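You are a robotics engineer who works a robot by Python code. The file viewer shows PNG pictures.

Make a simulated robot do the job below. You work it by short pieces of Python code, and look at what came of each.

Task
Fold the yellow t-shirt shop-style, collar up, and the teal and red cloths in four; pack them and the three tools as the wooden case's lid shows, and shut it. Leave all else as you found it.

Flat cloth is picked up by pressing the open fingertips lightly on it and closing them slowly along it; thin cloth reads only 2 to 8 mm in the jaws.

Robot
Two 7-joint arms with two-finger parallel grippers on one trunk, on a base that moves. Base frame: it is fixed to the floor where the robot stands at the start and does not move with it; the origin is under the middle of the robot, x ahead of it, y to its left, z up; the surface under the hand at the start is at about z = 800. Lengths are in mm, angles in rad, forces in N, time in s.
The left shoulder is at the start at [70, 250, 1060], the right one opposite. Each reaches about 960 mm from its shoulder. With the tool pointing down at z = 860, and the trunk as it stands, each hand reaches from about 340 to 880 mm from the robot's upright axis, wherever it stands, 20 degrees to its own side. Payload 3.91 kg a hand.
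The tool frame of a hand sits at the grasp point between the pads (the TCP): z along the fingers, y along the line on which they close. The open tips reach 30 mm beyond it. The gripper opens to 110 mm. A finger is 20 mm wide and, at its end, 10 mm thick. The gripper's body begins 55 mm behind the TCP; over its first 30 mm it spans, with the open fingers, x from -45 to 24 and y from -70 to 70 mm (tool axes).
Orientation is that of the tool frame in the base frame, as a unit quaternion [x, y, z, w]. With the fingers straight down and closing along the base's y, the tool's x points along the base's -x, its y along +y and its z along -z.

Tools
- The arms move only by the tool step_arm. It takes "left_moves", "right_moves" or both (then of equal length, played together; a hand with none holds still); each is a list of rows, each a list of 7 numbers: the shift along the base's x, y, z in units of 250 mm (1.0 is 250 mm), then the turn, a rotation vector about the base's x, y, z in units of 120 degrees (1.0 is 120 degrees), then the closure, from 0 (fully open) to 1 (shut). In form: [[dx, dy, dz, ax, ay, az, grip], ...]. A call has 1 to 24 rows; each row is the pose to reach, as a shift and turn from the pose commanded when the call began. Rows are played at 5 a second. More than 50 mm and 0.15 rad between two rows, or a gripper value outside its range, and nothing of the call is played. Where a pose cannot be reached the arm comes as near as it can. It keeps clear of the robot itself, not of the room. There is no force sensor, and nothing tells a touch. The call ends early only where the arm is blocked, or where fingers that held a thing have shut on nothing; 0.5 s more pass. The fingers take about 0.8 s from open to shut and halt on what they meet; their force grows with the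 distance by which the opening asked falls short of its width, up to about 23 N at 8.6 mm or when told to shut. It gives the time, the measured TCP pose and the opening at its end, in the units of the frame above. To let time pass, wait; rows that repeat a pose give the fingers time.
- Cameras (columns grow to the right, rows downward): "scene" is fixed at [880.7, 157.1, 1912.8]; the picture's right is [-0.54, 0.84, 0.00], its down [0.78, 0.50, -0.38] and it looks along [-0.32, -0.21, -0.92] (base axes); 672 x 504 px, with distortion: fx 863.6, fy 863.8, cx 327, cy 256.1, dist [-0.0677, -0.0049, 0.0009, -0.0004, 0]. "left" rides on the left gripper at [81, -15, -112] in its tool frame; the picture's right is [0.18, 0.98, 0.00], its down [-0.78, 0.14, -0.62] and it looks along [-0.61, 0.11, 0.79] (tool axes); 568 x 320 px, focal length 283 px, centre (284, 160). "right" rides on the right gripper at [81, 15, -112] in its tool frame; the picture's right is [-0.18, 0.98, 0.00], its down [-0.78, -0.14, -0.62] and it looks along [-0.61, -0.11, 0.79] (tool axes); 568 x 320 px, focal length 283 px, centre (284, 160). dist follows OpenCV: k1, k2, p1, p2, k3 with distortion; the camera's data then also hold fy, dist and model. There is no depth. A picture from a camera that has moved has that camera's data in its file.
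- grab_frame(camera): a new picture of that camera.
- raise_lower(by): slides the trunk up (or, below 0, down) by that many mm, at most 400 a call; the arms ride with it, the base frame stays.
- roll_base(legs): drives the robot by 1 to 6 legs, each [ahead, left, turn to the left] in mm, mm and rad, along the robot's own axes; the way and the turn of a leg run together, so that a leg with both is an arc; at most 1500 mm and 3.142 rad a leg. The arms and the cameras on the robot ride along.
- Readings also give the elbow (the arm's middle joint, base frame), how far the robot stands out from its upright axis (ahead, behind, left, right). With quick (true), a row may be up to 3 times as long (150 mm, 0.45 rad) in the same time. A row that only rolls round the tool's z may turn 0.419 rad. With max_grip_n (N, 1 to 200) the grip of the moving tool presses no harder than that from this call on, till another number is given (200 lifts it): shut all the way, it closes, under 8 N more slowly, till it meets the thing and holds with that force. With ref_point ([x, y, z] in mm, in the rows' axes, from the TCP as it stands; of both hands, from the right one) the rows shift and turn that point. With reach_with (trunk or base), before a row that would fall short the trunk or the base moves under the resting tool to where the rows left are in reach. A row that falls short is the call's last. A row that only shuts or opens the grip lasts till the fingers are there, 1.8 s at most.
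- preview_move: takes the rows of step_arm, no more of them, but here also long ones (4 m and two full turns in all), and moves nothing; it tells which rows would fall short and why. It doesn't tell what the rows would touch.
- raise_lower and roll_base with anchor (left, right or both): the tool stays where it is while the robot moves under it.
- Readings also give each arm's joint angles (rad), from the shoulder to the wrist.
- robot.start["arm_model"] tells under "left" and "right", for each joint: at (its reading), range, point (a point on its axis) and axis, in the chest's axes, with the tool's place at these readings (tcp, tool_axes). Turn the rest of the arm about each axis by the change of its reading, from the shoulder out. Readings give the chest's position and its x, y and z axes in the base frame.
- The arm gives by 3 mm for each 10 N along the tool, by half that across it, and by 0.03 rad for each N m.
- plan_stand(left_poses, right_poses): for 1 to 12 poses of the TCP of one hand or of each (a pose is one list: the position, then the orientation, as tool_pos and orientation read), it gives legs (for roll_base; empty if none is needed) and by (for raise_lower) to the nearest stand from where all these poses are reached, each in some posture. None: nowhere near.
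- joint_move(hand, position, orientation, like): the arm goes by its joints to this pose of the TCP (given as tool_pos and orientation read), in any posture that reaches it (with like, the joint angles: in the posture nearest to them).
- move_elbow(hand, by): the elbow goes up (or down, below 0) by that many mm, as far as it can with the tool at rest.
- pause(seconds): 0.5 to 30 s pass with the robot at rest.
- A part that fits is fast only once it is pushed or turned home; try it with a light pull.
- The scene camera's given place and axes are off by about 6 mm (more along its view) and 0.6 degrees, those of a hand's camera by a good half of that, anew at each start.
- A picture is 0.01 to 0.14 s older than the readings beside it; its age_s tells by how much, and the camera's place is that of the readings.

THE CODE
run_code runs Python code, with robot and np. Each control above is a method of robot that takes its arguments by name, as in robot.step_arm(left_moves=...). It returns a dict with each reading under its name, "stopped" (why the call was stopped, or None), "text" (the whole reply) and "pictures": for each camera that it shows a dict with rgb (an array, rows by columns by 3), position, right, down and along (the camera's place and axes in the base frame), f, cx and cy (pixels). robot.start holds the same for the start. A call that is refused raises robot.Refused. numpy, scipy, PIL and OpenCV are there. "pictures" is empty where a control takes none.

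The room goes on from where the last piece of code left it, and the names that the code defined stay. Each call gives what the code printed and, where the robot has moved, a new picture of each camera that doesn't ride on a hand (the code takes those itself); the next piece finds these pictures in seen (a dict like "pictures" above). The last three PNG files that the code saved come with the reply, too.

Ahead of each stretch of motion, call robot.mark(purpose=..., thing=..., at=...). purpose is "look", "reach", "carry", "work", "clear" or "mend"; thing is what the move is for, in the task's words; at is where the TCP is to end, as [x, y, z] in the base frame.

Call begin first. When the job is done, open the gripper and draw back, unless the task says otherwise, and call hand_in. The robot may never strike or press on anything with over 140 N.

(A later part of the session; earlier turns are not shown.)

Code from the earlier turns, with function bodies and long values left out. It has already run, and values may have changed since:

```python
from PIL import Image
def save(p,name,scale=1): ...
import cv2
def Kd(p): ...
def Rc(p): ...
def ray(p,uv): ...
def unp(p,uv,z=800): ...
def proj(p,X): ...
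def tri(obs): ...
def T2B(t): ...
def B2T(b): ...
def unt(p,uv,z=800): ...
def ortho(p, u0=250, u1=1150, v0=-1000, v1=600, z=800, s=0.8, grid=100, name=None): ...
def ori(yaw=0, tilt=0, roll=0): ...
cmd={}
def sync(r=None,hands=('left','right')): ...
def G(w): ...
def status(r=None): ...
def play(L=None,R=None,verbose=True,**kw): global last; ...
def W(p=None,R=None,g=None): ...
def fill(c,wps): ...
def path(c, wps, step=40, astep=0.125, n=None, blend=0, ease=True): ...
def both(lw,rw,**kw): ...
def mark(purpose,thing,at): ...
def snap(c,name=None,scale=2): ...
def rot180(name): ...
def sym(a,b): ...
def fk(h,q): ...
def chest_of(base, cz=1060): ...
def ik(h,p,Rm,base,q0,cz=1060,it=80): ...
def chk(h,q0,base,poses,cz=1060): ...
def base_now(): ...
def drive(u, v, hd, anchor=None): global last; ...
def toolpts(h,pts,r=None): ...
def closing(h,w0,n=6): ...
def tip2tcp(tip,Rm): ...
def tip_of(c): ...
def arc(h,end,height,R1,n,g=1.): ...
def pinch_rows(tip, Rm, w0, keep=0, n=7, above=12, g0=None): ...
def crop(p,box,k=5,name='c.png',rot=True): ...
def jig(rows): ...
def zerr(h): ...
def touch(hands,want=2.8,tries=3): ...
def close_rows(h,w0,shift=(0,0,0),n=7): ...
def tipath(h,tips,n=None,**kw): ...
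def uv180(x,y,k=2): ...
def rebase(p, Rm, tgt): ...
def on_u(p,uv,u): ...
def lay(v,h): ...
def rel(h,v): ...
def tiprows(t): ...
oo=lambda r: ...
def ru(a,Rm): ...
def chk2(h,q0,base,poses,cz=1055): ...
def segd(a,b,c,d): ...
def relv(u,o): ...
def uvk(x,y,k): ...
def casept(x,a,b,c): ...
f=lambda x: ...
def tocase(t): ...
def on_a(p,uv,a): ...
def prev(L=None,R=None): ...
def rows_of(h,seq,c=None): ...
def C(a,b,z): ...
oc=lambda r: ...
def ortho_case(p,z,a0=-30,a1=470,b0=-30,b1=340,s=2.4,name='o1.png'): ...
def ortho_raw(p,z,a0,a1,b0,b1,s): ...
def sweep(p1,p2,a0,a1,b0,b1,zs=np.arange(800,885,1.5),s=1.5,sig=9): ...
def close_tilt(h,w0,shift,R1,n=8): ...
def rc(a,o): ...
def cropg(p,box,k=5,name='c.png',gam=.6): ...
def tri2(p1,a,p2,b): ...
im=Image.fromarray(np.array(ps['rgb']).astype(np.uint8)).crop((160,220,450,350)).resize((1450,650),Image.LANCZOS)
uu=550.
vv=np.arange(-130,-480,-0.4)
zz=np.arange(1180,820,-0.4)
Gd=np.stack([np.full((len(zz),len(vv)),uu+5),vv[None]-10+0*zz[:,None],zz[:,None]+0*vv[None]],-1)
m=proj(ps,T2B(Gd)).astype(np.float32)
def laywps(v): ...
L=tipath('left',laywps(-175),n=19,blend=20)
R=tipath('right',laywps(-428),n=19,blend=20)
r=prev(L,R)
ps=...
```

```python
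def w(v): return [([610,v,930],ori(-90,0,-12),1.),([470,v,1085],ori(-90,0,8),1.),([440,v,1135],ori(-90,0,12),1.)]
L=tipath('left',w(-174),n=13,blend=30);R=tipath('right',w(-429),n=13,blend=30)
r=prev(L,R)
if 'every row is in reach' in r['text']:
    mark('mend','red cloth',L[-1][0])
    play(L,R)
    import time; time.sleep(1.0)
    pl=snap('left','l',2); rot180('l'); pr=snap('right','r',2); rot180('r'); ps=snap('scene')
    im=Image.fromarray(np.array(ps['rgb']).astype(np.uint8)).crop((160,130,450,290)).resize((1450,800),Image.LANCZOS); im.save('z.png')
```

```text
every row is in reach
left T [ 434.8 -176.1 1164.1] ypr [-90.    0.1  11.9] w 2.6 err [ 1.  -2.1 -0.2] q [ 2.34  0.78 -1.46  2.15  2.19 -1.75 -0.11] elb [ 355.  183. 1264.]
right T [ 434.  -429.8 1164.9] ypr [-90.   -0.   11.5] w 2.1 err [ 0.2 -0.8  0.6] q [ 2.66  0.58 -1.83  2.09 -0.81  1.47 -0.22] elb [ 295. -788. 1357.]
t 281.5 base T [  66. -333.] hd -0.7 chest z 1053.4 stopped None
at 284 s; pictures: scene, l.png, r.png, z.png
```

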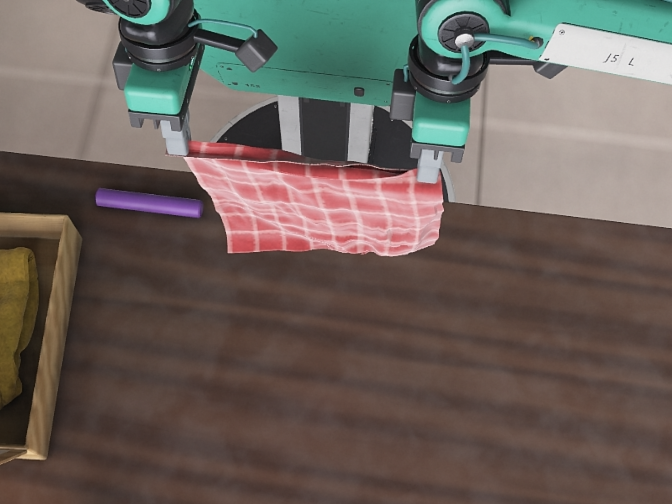

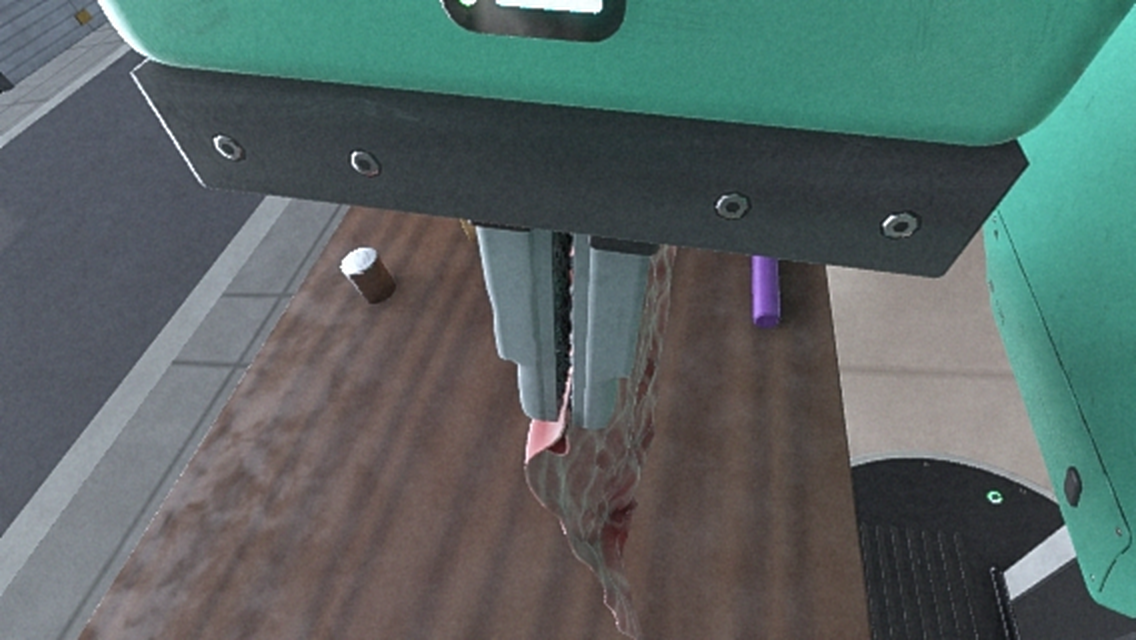

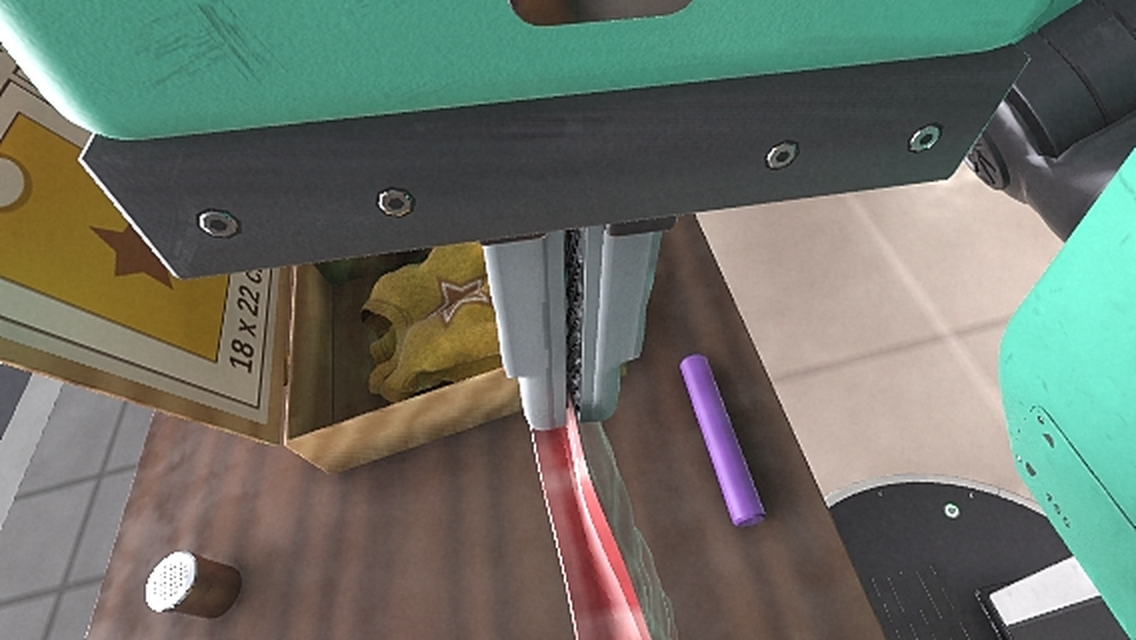

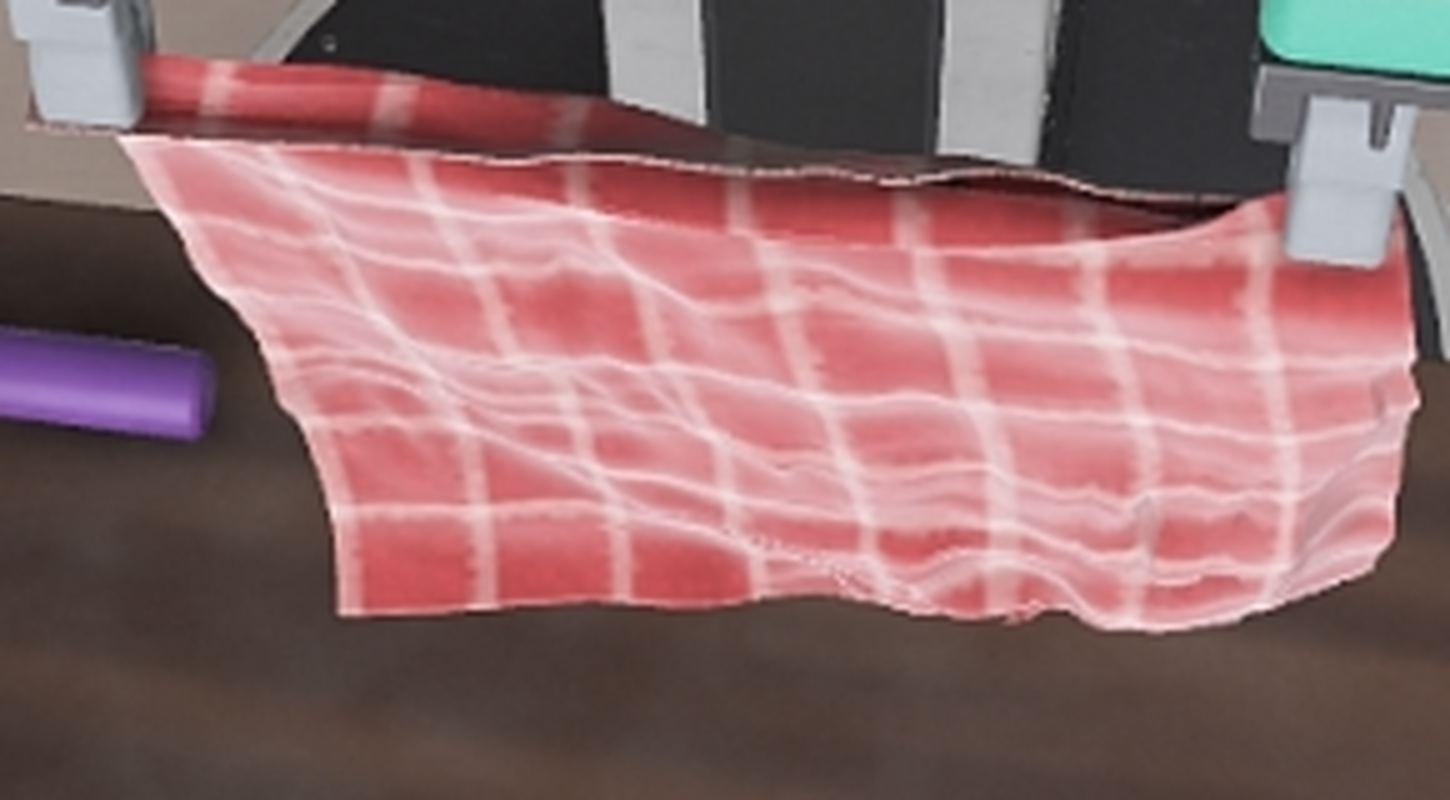

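```python
def w(v): return [([495,v,1085],ori(-90,0,0),1.),([625,v,945],ori(-90,0,-14),1.),([740,v,812],ori(-90,0,-25),1.)]
L=tipath('left',w(-174),n=16,blend=30);R=tipath('right',w(-429),n=16,blend=30)
r=prev(L,R)
if 'every row is in reach' in r['text']:
    mark('mend','red cloth',L[-1][0])
    play(L,R)
    pl=snap('left','l',2); rot180('l'); pr=snap('right','r',2); rot180('r'); ps=snap('scene')
    a=ortho(ps,400,760,-500,-100,z=803,s=2.5,grid=50,name='o.png')
```

```text
every row is in reach
left T [ 752.7 -175.   839.1] ypr [-90.    0.2 -25.1] w 2.6 err [-0.  -1.  -0.1] q [ 1.61  0.35 -1.78  1.    1.98 -1.77 -0.92] elb [ 524.   31. 1066.]
right T [ 752.2 -429.6  838.9] ypr [-89.8  -0.  -25.1] w 2.1 err [-0.5 -0.6 -0.3] q [ 1.73  0.15 -2.08  0.9  -0.88  1.66 -0.96] elb [ 528. -629. 1105.]
t 288.3 base T [  66. -333.] hd -0.7 chest z 1052.9 stopped None
at 288 s; pictures: scene, l.png, r.png, o.png
```

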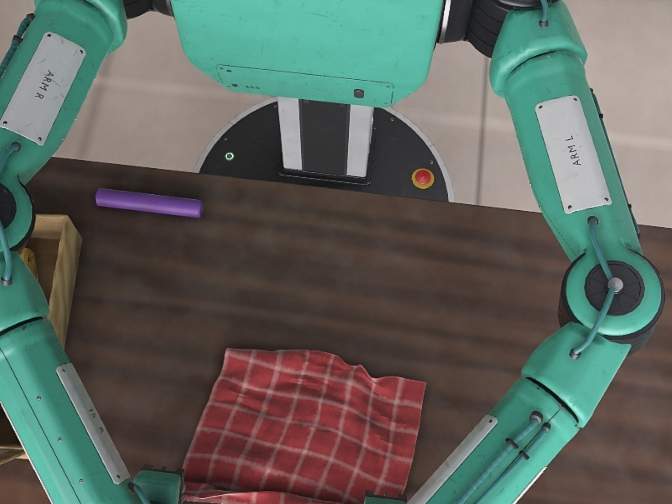

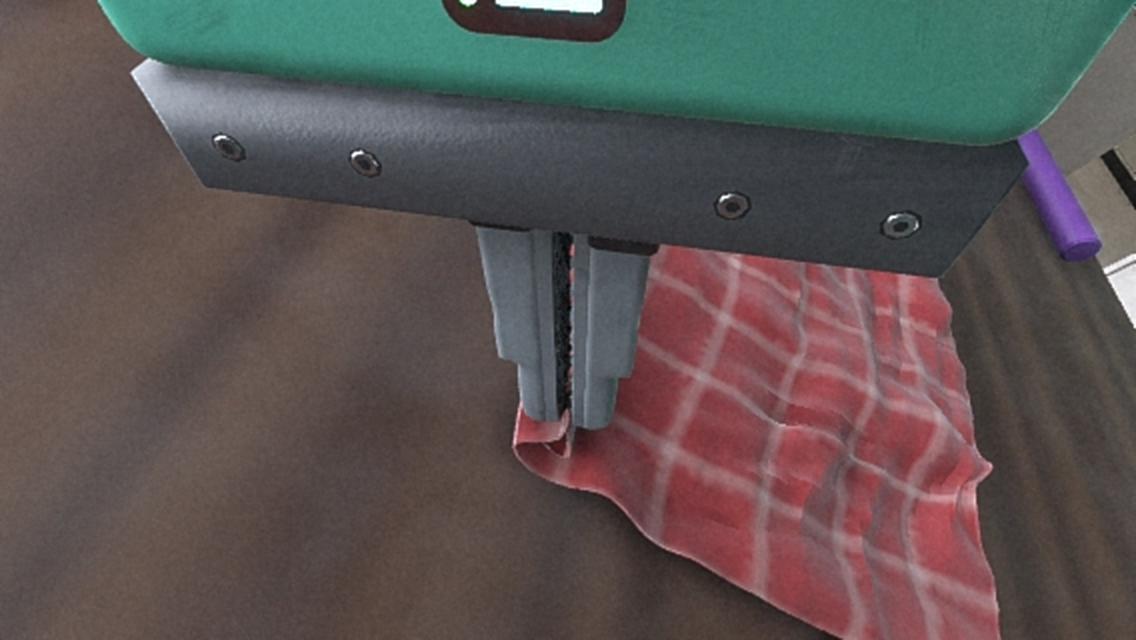

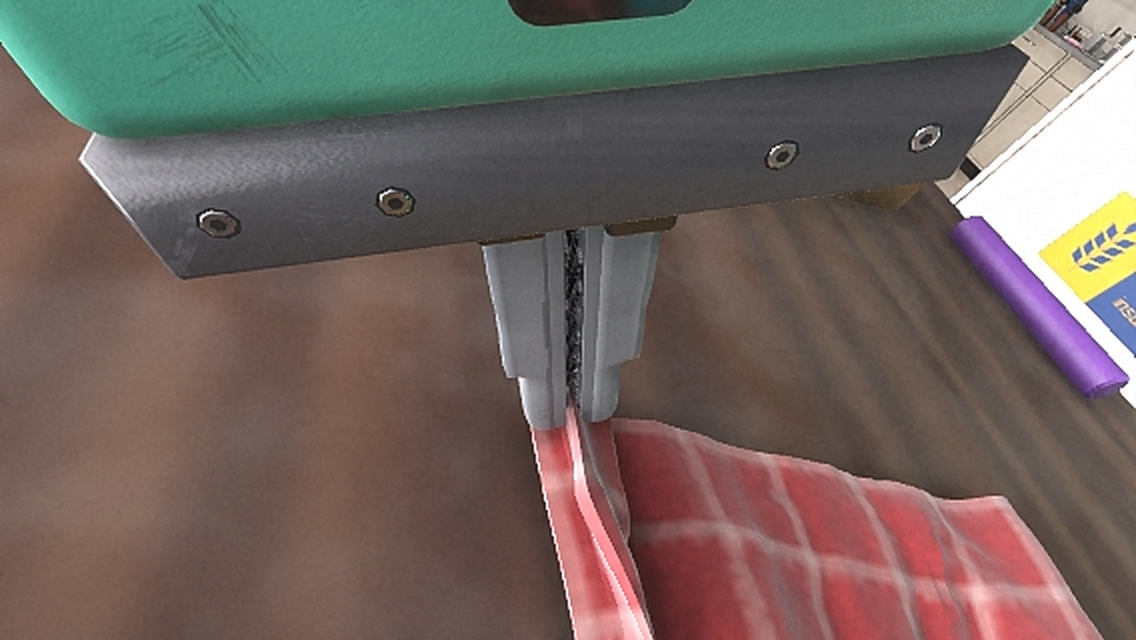

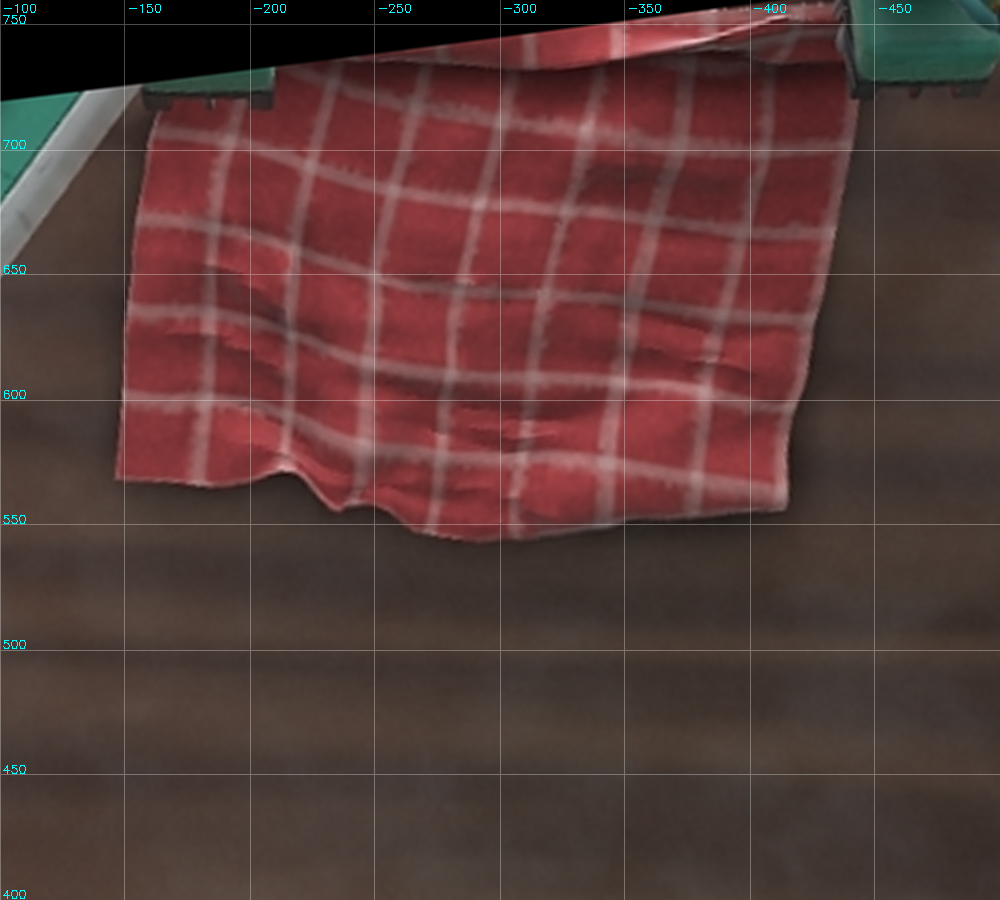

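```python
def rel(h,v,v2,o2):
    t=tip_of(cmd[h]);o=cmd[h][1]
    a=tiprows([(t+[2,0,0],o,G(20)),(t+[6,0,3],o,G(36))])
    return a+path(a[-1],[W(tip2tcp(t+[25,0,45],o),o,G(40)),W([690,v2,1010],o2,G(40))],n=8,blend=20)
L=rel('left',-174,-190,ori(-90,0,0));R=rel('right',-429,-400,ori(-90,0,0))
r=prev(L,R)
if 'every row is in reach' in r['text']:
    mark('mend','red cloth',L[-1][0])
    play(L,R)
    pl=snap('left','l',2); rot180('l'); pr=snap('right','r',2); rot180('r'); ps=snap('scene')
    a=ortho(ps,480,840,-500,-100,z=803,s=2,grid=50); b=ortho(pl,480,840,-500,-100,z=803,s=2,grid=50)
    Image.fromarray(np.hstack([a,b])).save('o.png')
```

```text
every row is in reach
left T [ 690.1 -190.7 1009.9] ypr [-90.    0.1   0.1] w 40.6 err [ 0.1 -0.7 -0.1] q [ 1.94  0.56 -1.72  1.56  1.88 -1.62 -0.57] elb [ 469.  109. 1176.]
right T [ 689.8 -400.9 1009.7] ypr [-89.9   0.1   0.1] w 40.0 err [-0.2 -0.9 -0.3] q [ 2.16  0.31 -2.05  1.47 -0.98  1.38 -0.61] elb [ 460. -690. 1259.]
t 290.8 base T [  66. -333.] hd -0.7 chest z 1052.8 stopped None
at 291 s; pictures: scene, l.png, r.png, o.png
```

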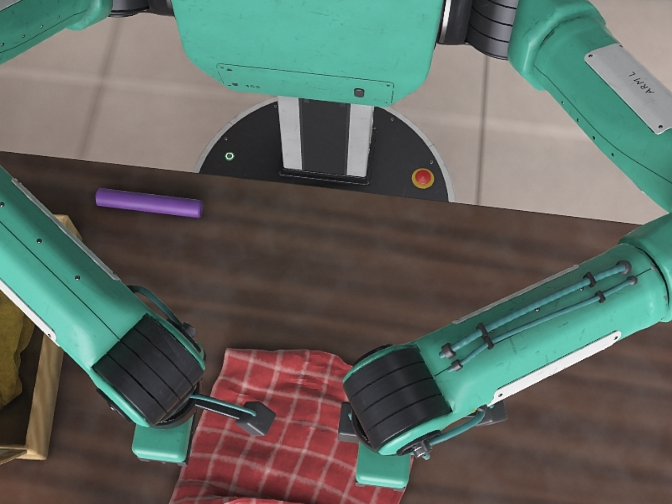

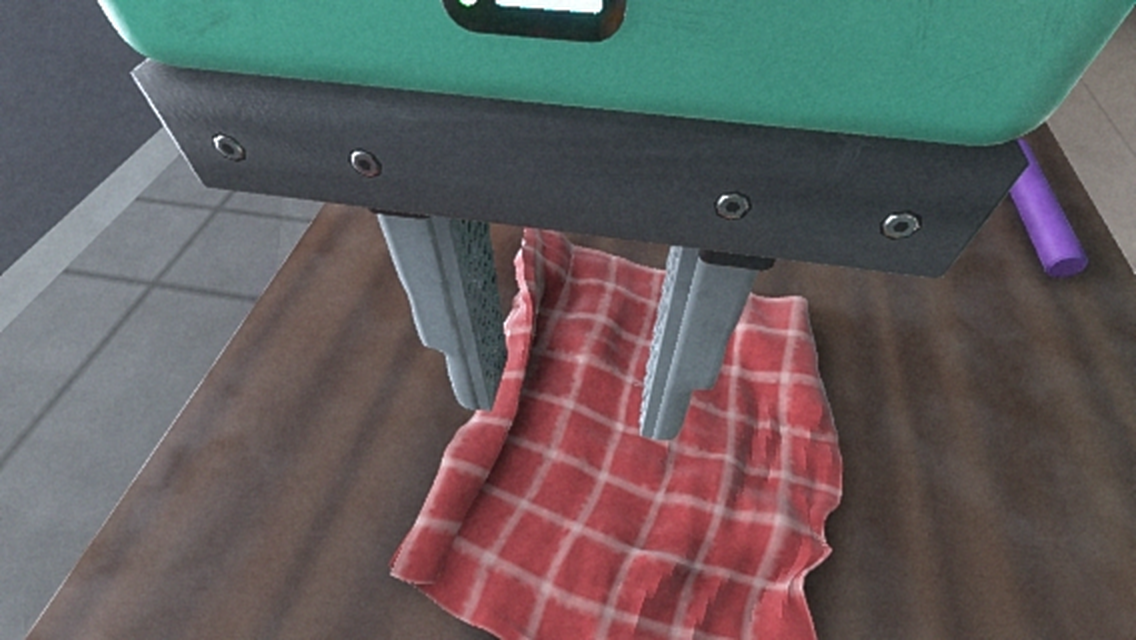

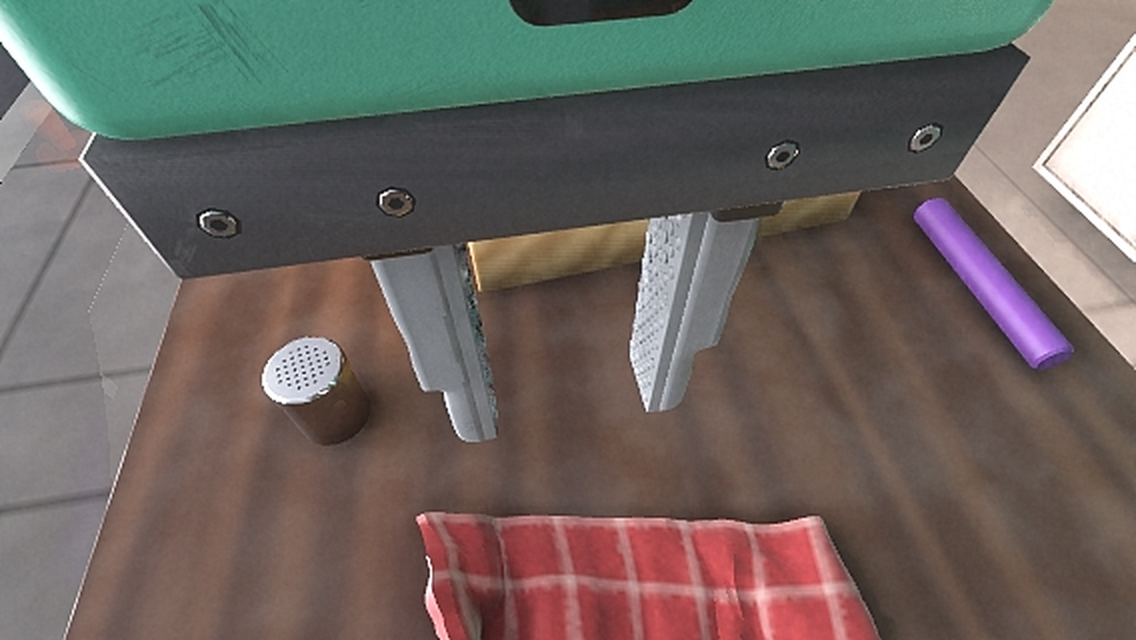

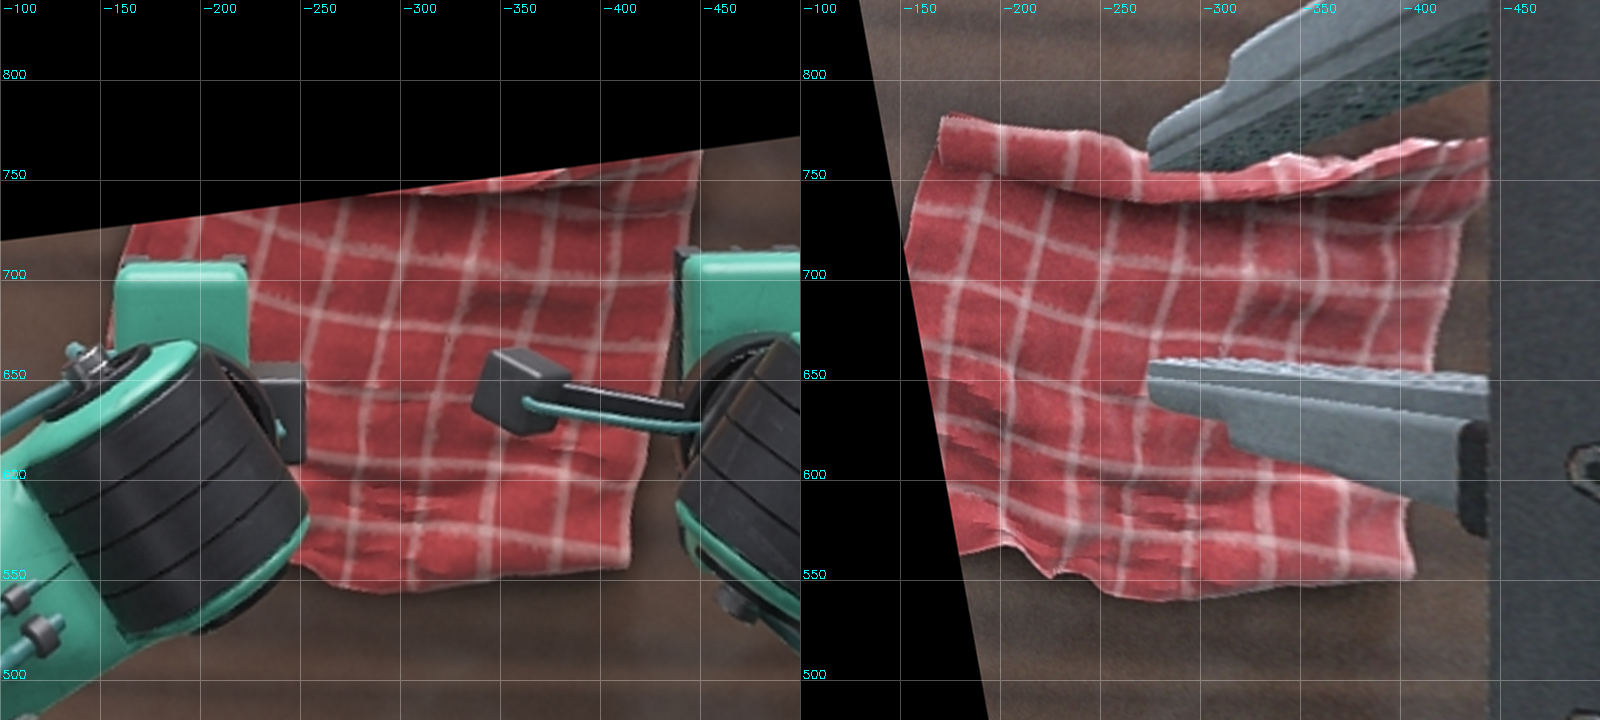

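```python
L,R=both([W([548,-157,880],ori(-90,0,14),G(36))],[W([533,-385,880],ori(-90,0,14),G(36))],step=35)
r=prev(L,R)
if 'every row is in reach' in r['text']:
    mark('mend','red cloth',L[-1][0])
    play(L,R)
    pl=snap('left','l',2); rot180('l'); pr=snap('right','r',2); rot180('r'); ps=snap('scene')
    a=ortho(pl,520,680,-260,-100,z=802,s=4,grid=25); b=ortho(pr,510,670,-470,-310,z=802,s=4,grid=25)
    Image.fromarray(np.hstack([a,b])).save('o.png')
```

```text
every row is in reach
left T [ 547.9 -158.1  880.1] ypr [-89.9   0.2  14.1] w 37.8 err [-0.1 -1.1  0.1] q [ 1.85  0.84 -1.85  2.26  1.42 -1.36 -0.12] elb [ 416.  199. 1127.]
right T [ 532.4 -386.   879.4] ypr [-90.   -0.1  14. ] w 37.0 err [-0.6 -1.  -0.6] q [ 2.24  0.29 -2.22  2.16 -1.49  0.92  0.13] elb [ 446. -684. 1284.]
t 292.6 base T [  66. -333.] hd -0.7 chest z 1054.4 stopped None
at 293 s; pictures: scene, l.png, r.png, o.png
```

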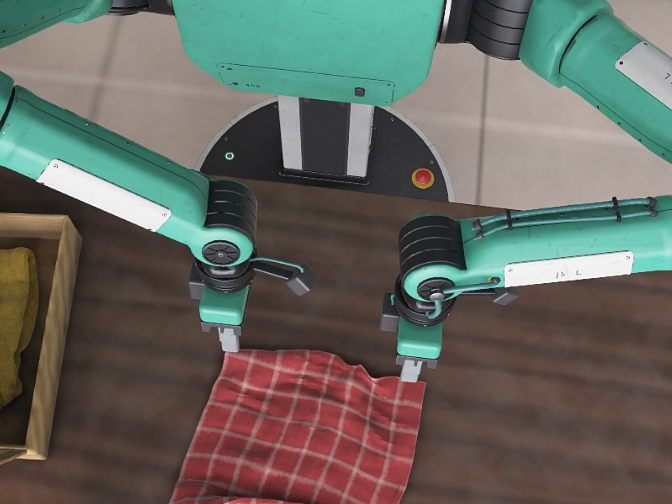

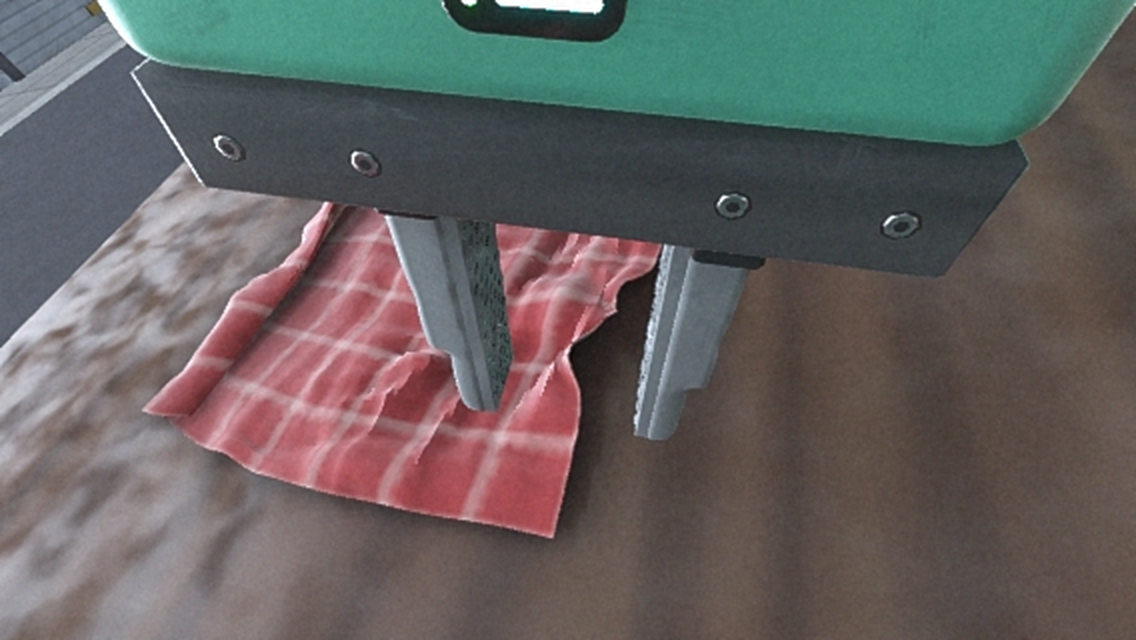

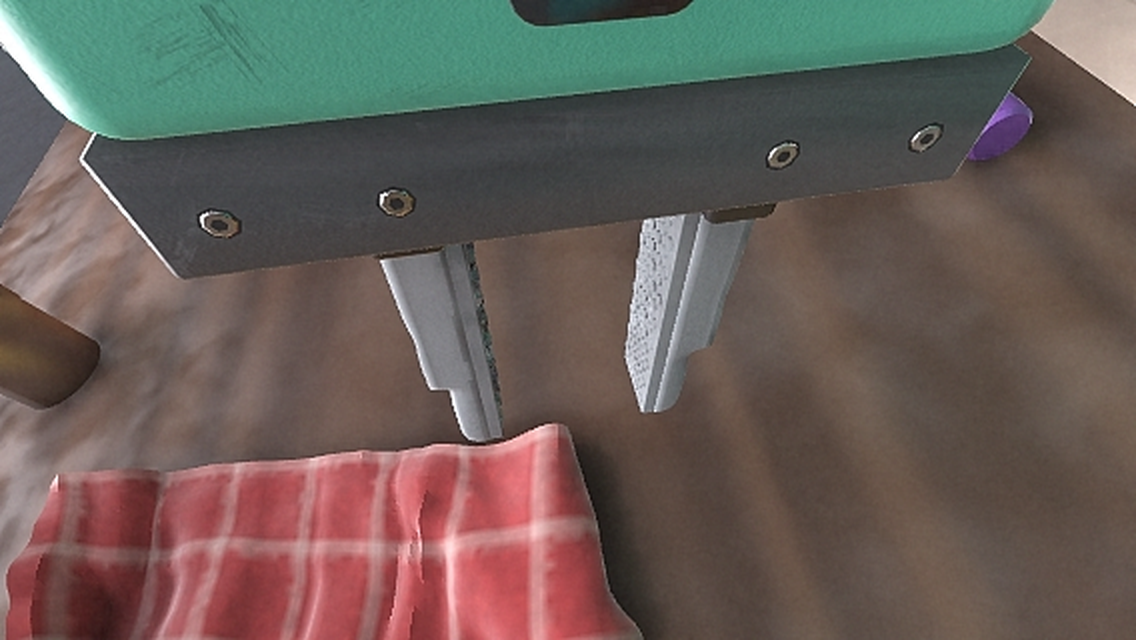

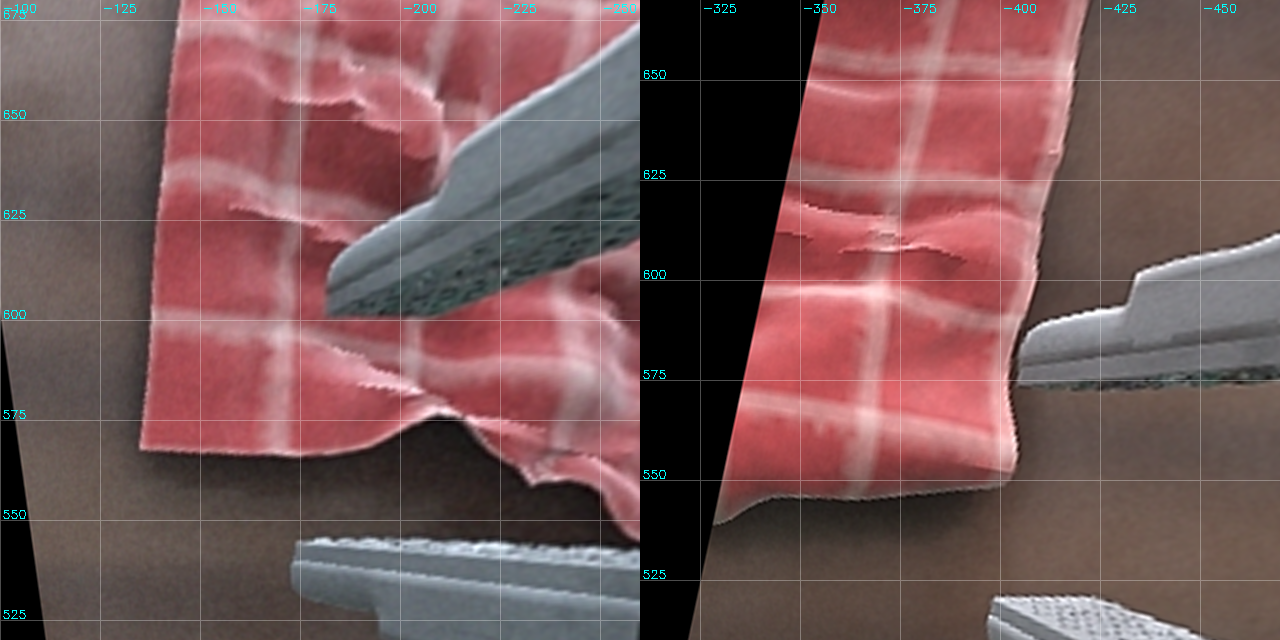

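```python
L,R=both([W([703,-168,880],ori(-98),G(44))],[W([658,-397,880],ori(-95),G(44))],step=35)
r=prev(L,R)
if 'every row is in reach' in r['text']:
    mark('reach','red cloth',L[-1][0])
    play(L,R)
    pl=snap('left','l',2); rot180('l'); pr=snap('right','r',2); rot180('r'); ps=snap('scene')
    a=ortho(pl,550,800,-280,-110,z=802,s=3.6,grid=25); b=ortho(pr,530,780,-480,-310,z=802,s=3.6,grid=25)
    Image.fromarray(np.hstack([a,b])).save('o.png')
```

```text
every row is in reach
left T [ 703.4 -168.7  879.3] ypr [-97.9  -0.   -0.2] w 43.7 err [ 0.4 -0.7 -0.7] q [ 1.77  0.6  -1.81  1.6   1.73 -1.44 -0.73] elb [ 476.  124. 1117.]
right T [ 657.3 -397.9  879.7] ypr [-94.9   0.2  -0.1] w 43.0 err [-0.7 -0.9 -0.3] q [ 2.04  0.31 -2.17  1.66 -1.12  1.14 -0.39] elb [ 482. -692. 1220.]
t 294.6 base T [  66. -333.] hd -0.7 chest z 1053.9 stopped None
at 295 s; pictures: scene, l.png, r.png, o.png
```

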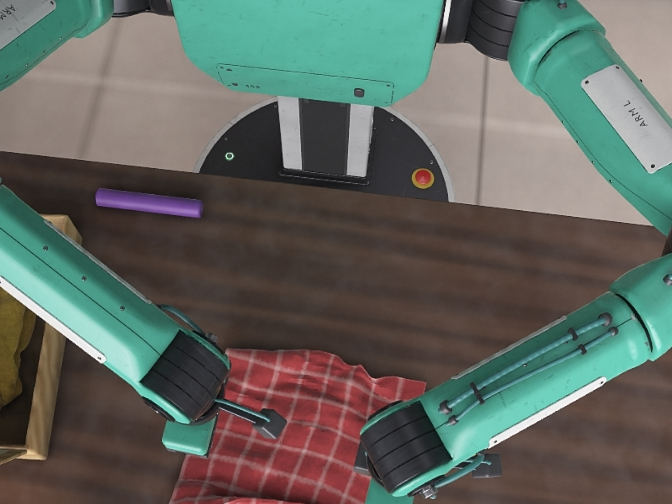

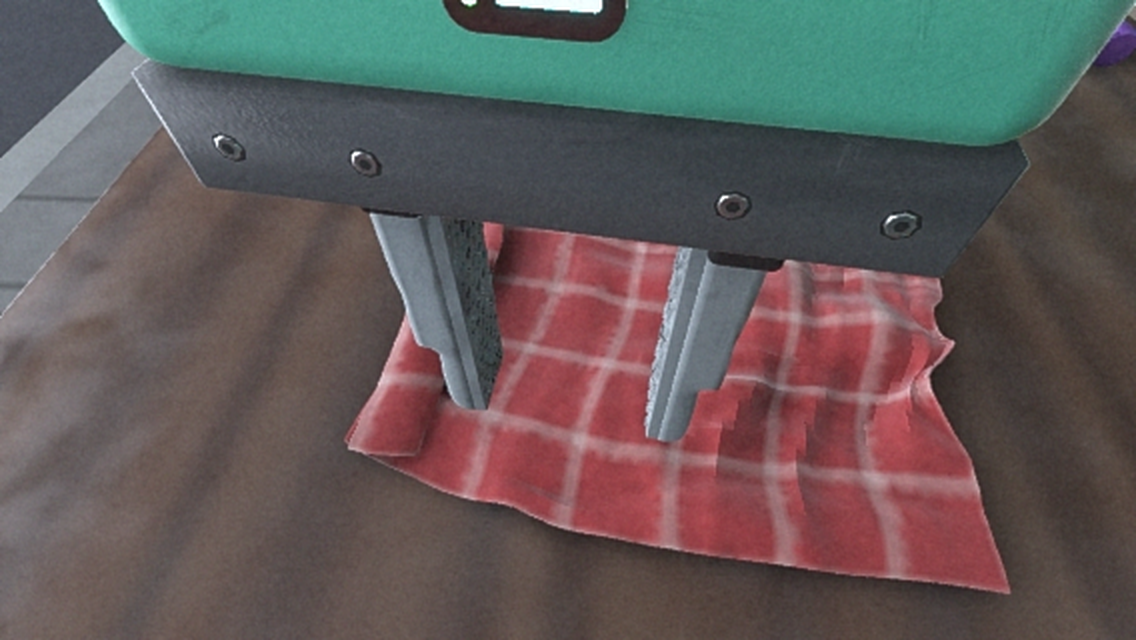

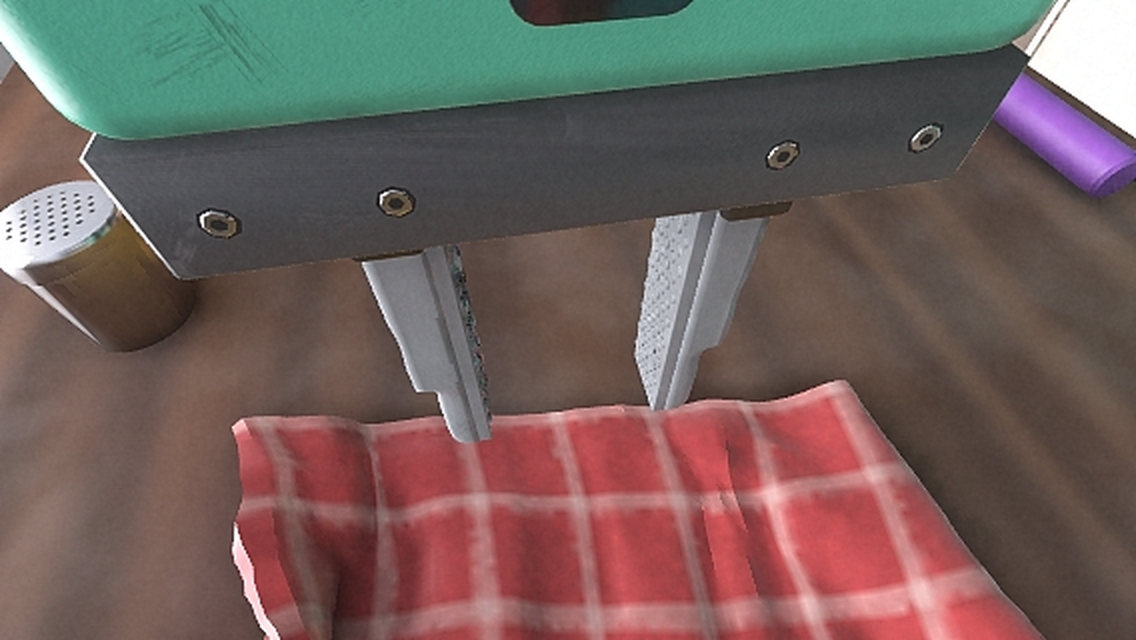

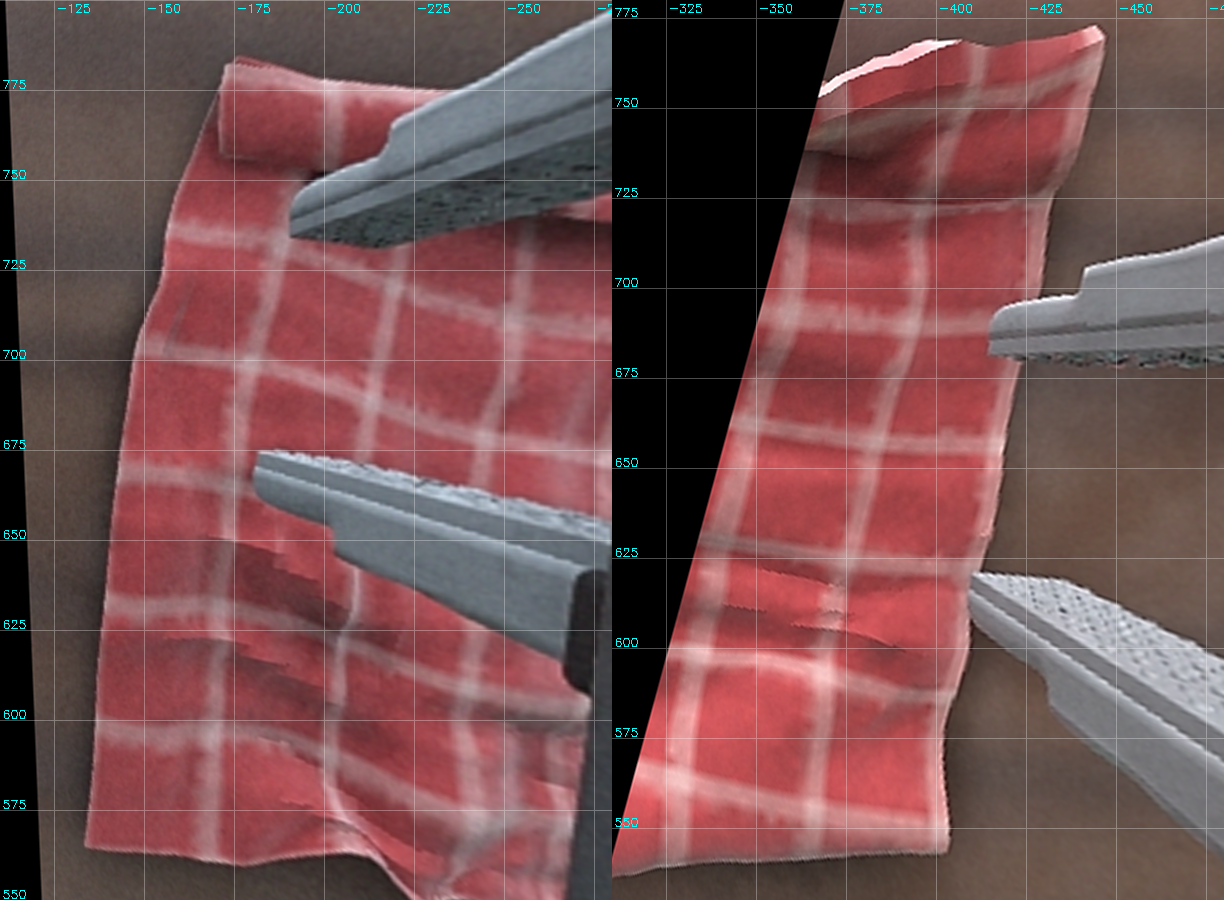

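```python
mark('reach','red cloth',[703,-167,828])
L,R=both([W([703,-167,845],ori(-99)),W([703,-167,828],ori(-99))],[W([660,-396,845],ori(-96)),W([660,-396,828],ori(-96))],n=4)
play(L,R,verbose=False)
touch(['left','right'],want=2.8)
mark('work','red cloth',[703,-167,828])
play(close_rows('left',44,shift=(-1.5,-8,0),n=7),close_rows('right',44,shift=(1,8,0),n=7)) if False else None
ok=play(close_rows('left',44,shift=(1.2,8,0),n=7),close_rows('right',44,shift=(1.2,8,0),n=7))
pl=snap('left','l',2); rot180('l'); pr=snap('right','r',2); rot180('r')
```

```text
touch {'left': (829.2, np.float64(2.7)), 'right': (826.4, np.float64(2.1))}
left T [ 703.9 -160.5  829.2] ypr [-98.8   0.1   0.4] w 2.1 err [-0.3 -1.5  2.7] q [ 1.7   0.61 -1.85  1.6   1.67 -1.36 -0.75] elb [ 477.  128. 1093.]
right T [ 660.9 -389.4  826.3] ypr [-96.2   0.2  -0.3] w 1.9 err [-0.3 -1.4  2. ] q [ 1.96  0.27 -2.2   1.62 -1.18  1.07 -0.34] elb [ 498. -677. 1189.]
t 297.9 base T [  66. -333.] hd -0.7 chest z 1053.1 stopped None
at 298 s; pictures: scene, l.png, r.png
```

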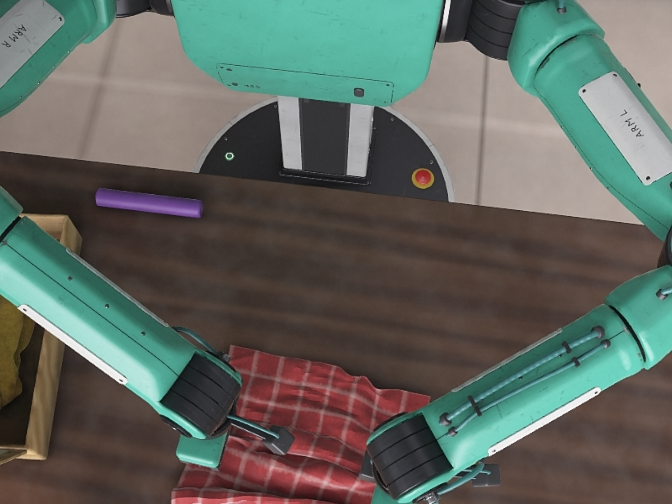

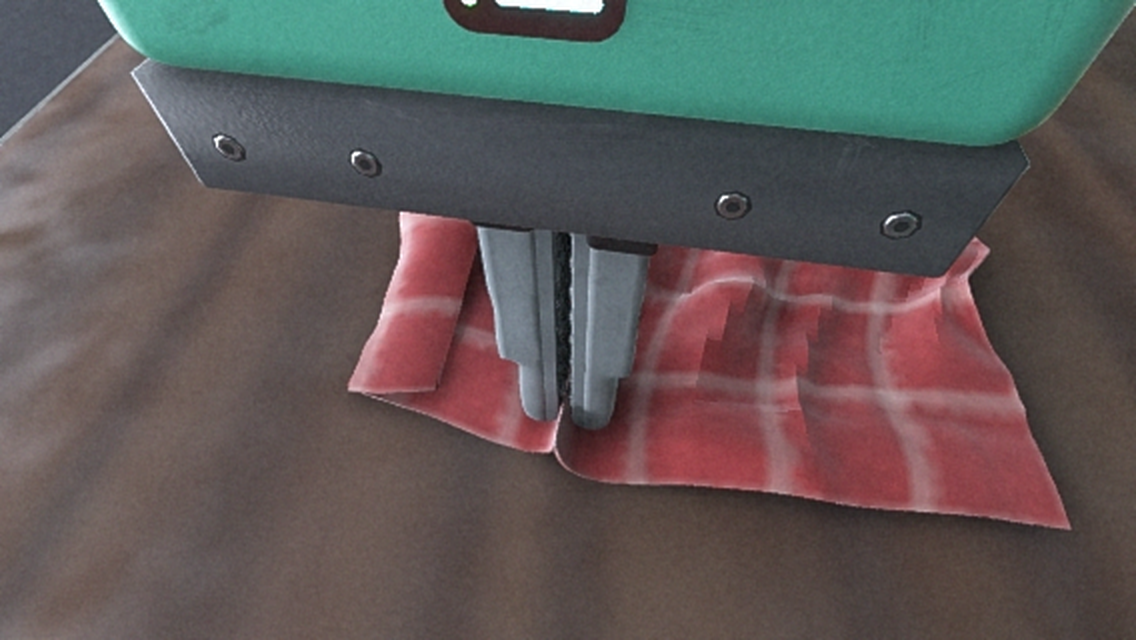

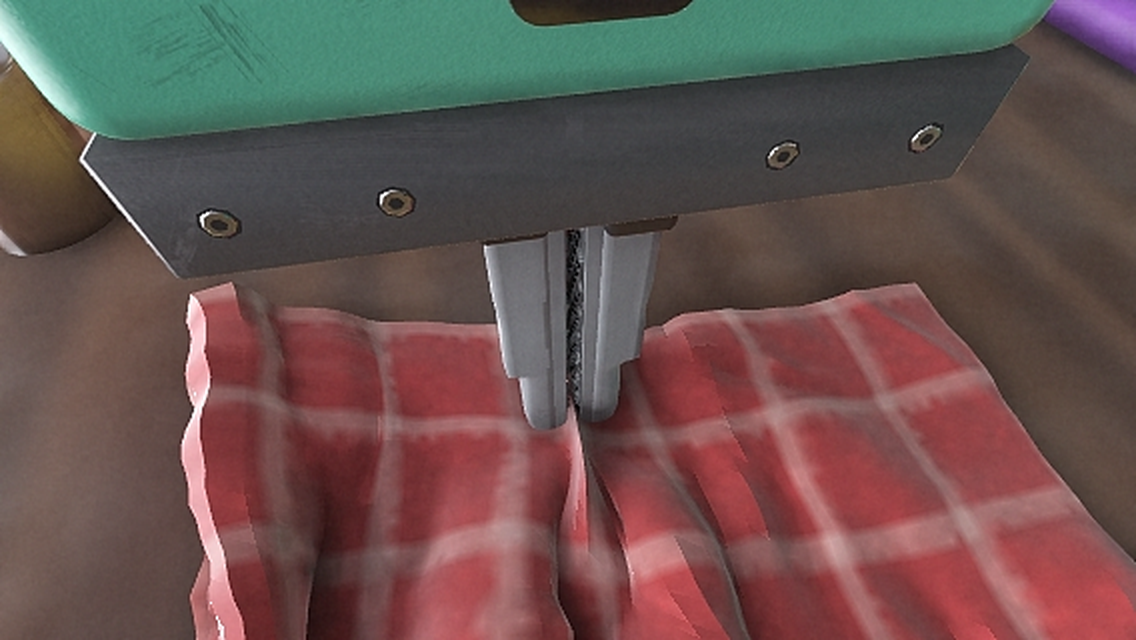

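```python
L,R=both([W([703,-160,880],ori(-98)),W([690,-178,1010],ori(-90))],[W([661,-391,880],ori(-97)),W([690,-416,1010],ori(-90))],n=8,blend=20)
r=prev(L,R)
if 'every row is in reach' in r['text']:
    mark('work','red cloth',L[-1][0])
    play(L,R); time.sleep(.7)
    pl=snap('left','l',2); rot180('l'); pr=snap('right','r',2); rot180('r'); ps=snap('scene')
    im=Image.fromarray(np.array(ps['rgb']).astype(np.uint8)).crop((140,360,430,504)).resize((1450,720),Image.LANCZOS); im.save('z.png')
```

```text
every row is in reach
left T [ 689.9 -178.6 1009.7] ypr [-90.    0.4   0.1] w 2.1 err [-0.1 -0.6 -0.3] q [ 1.95  0.58 -1.73  1.57  1.88 -1.61 -0.59] elb [ 464.  118. 1178.]
right T [ 689.2 -416.5 1009.5] ypr [-90.   -0.1  -0.2] w 1.9 err [-0.8 -0.5 -0.5] q [ 2.16  0.34 -2.06  1.49 -0.99  1.39 -0.63] elb [ 456. -703. 1258.]
t 300.6 base T [  66. -333.] hd -0.7 chest z 1053.2 stopped None
at 301 s; pictures: scene, l.png, r.png, z.png
```

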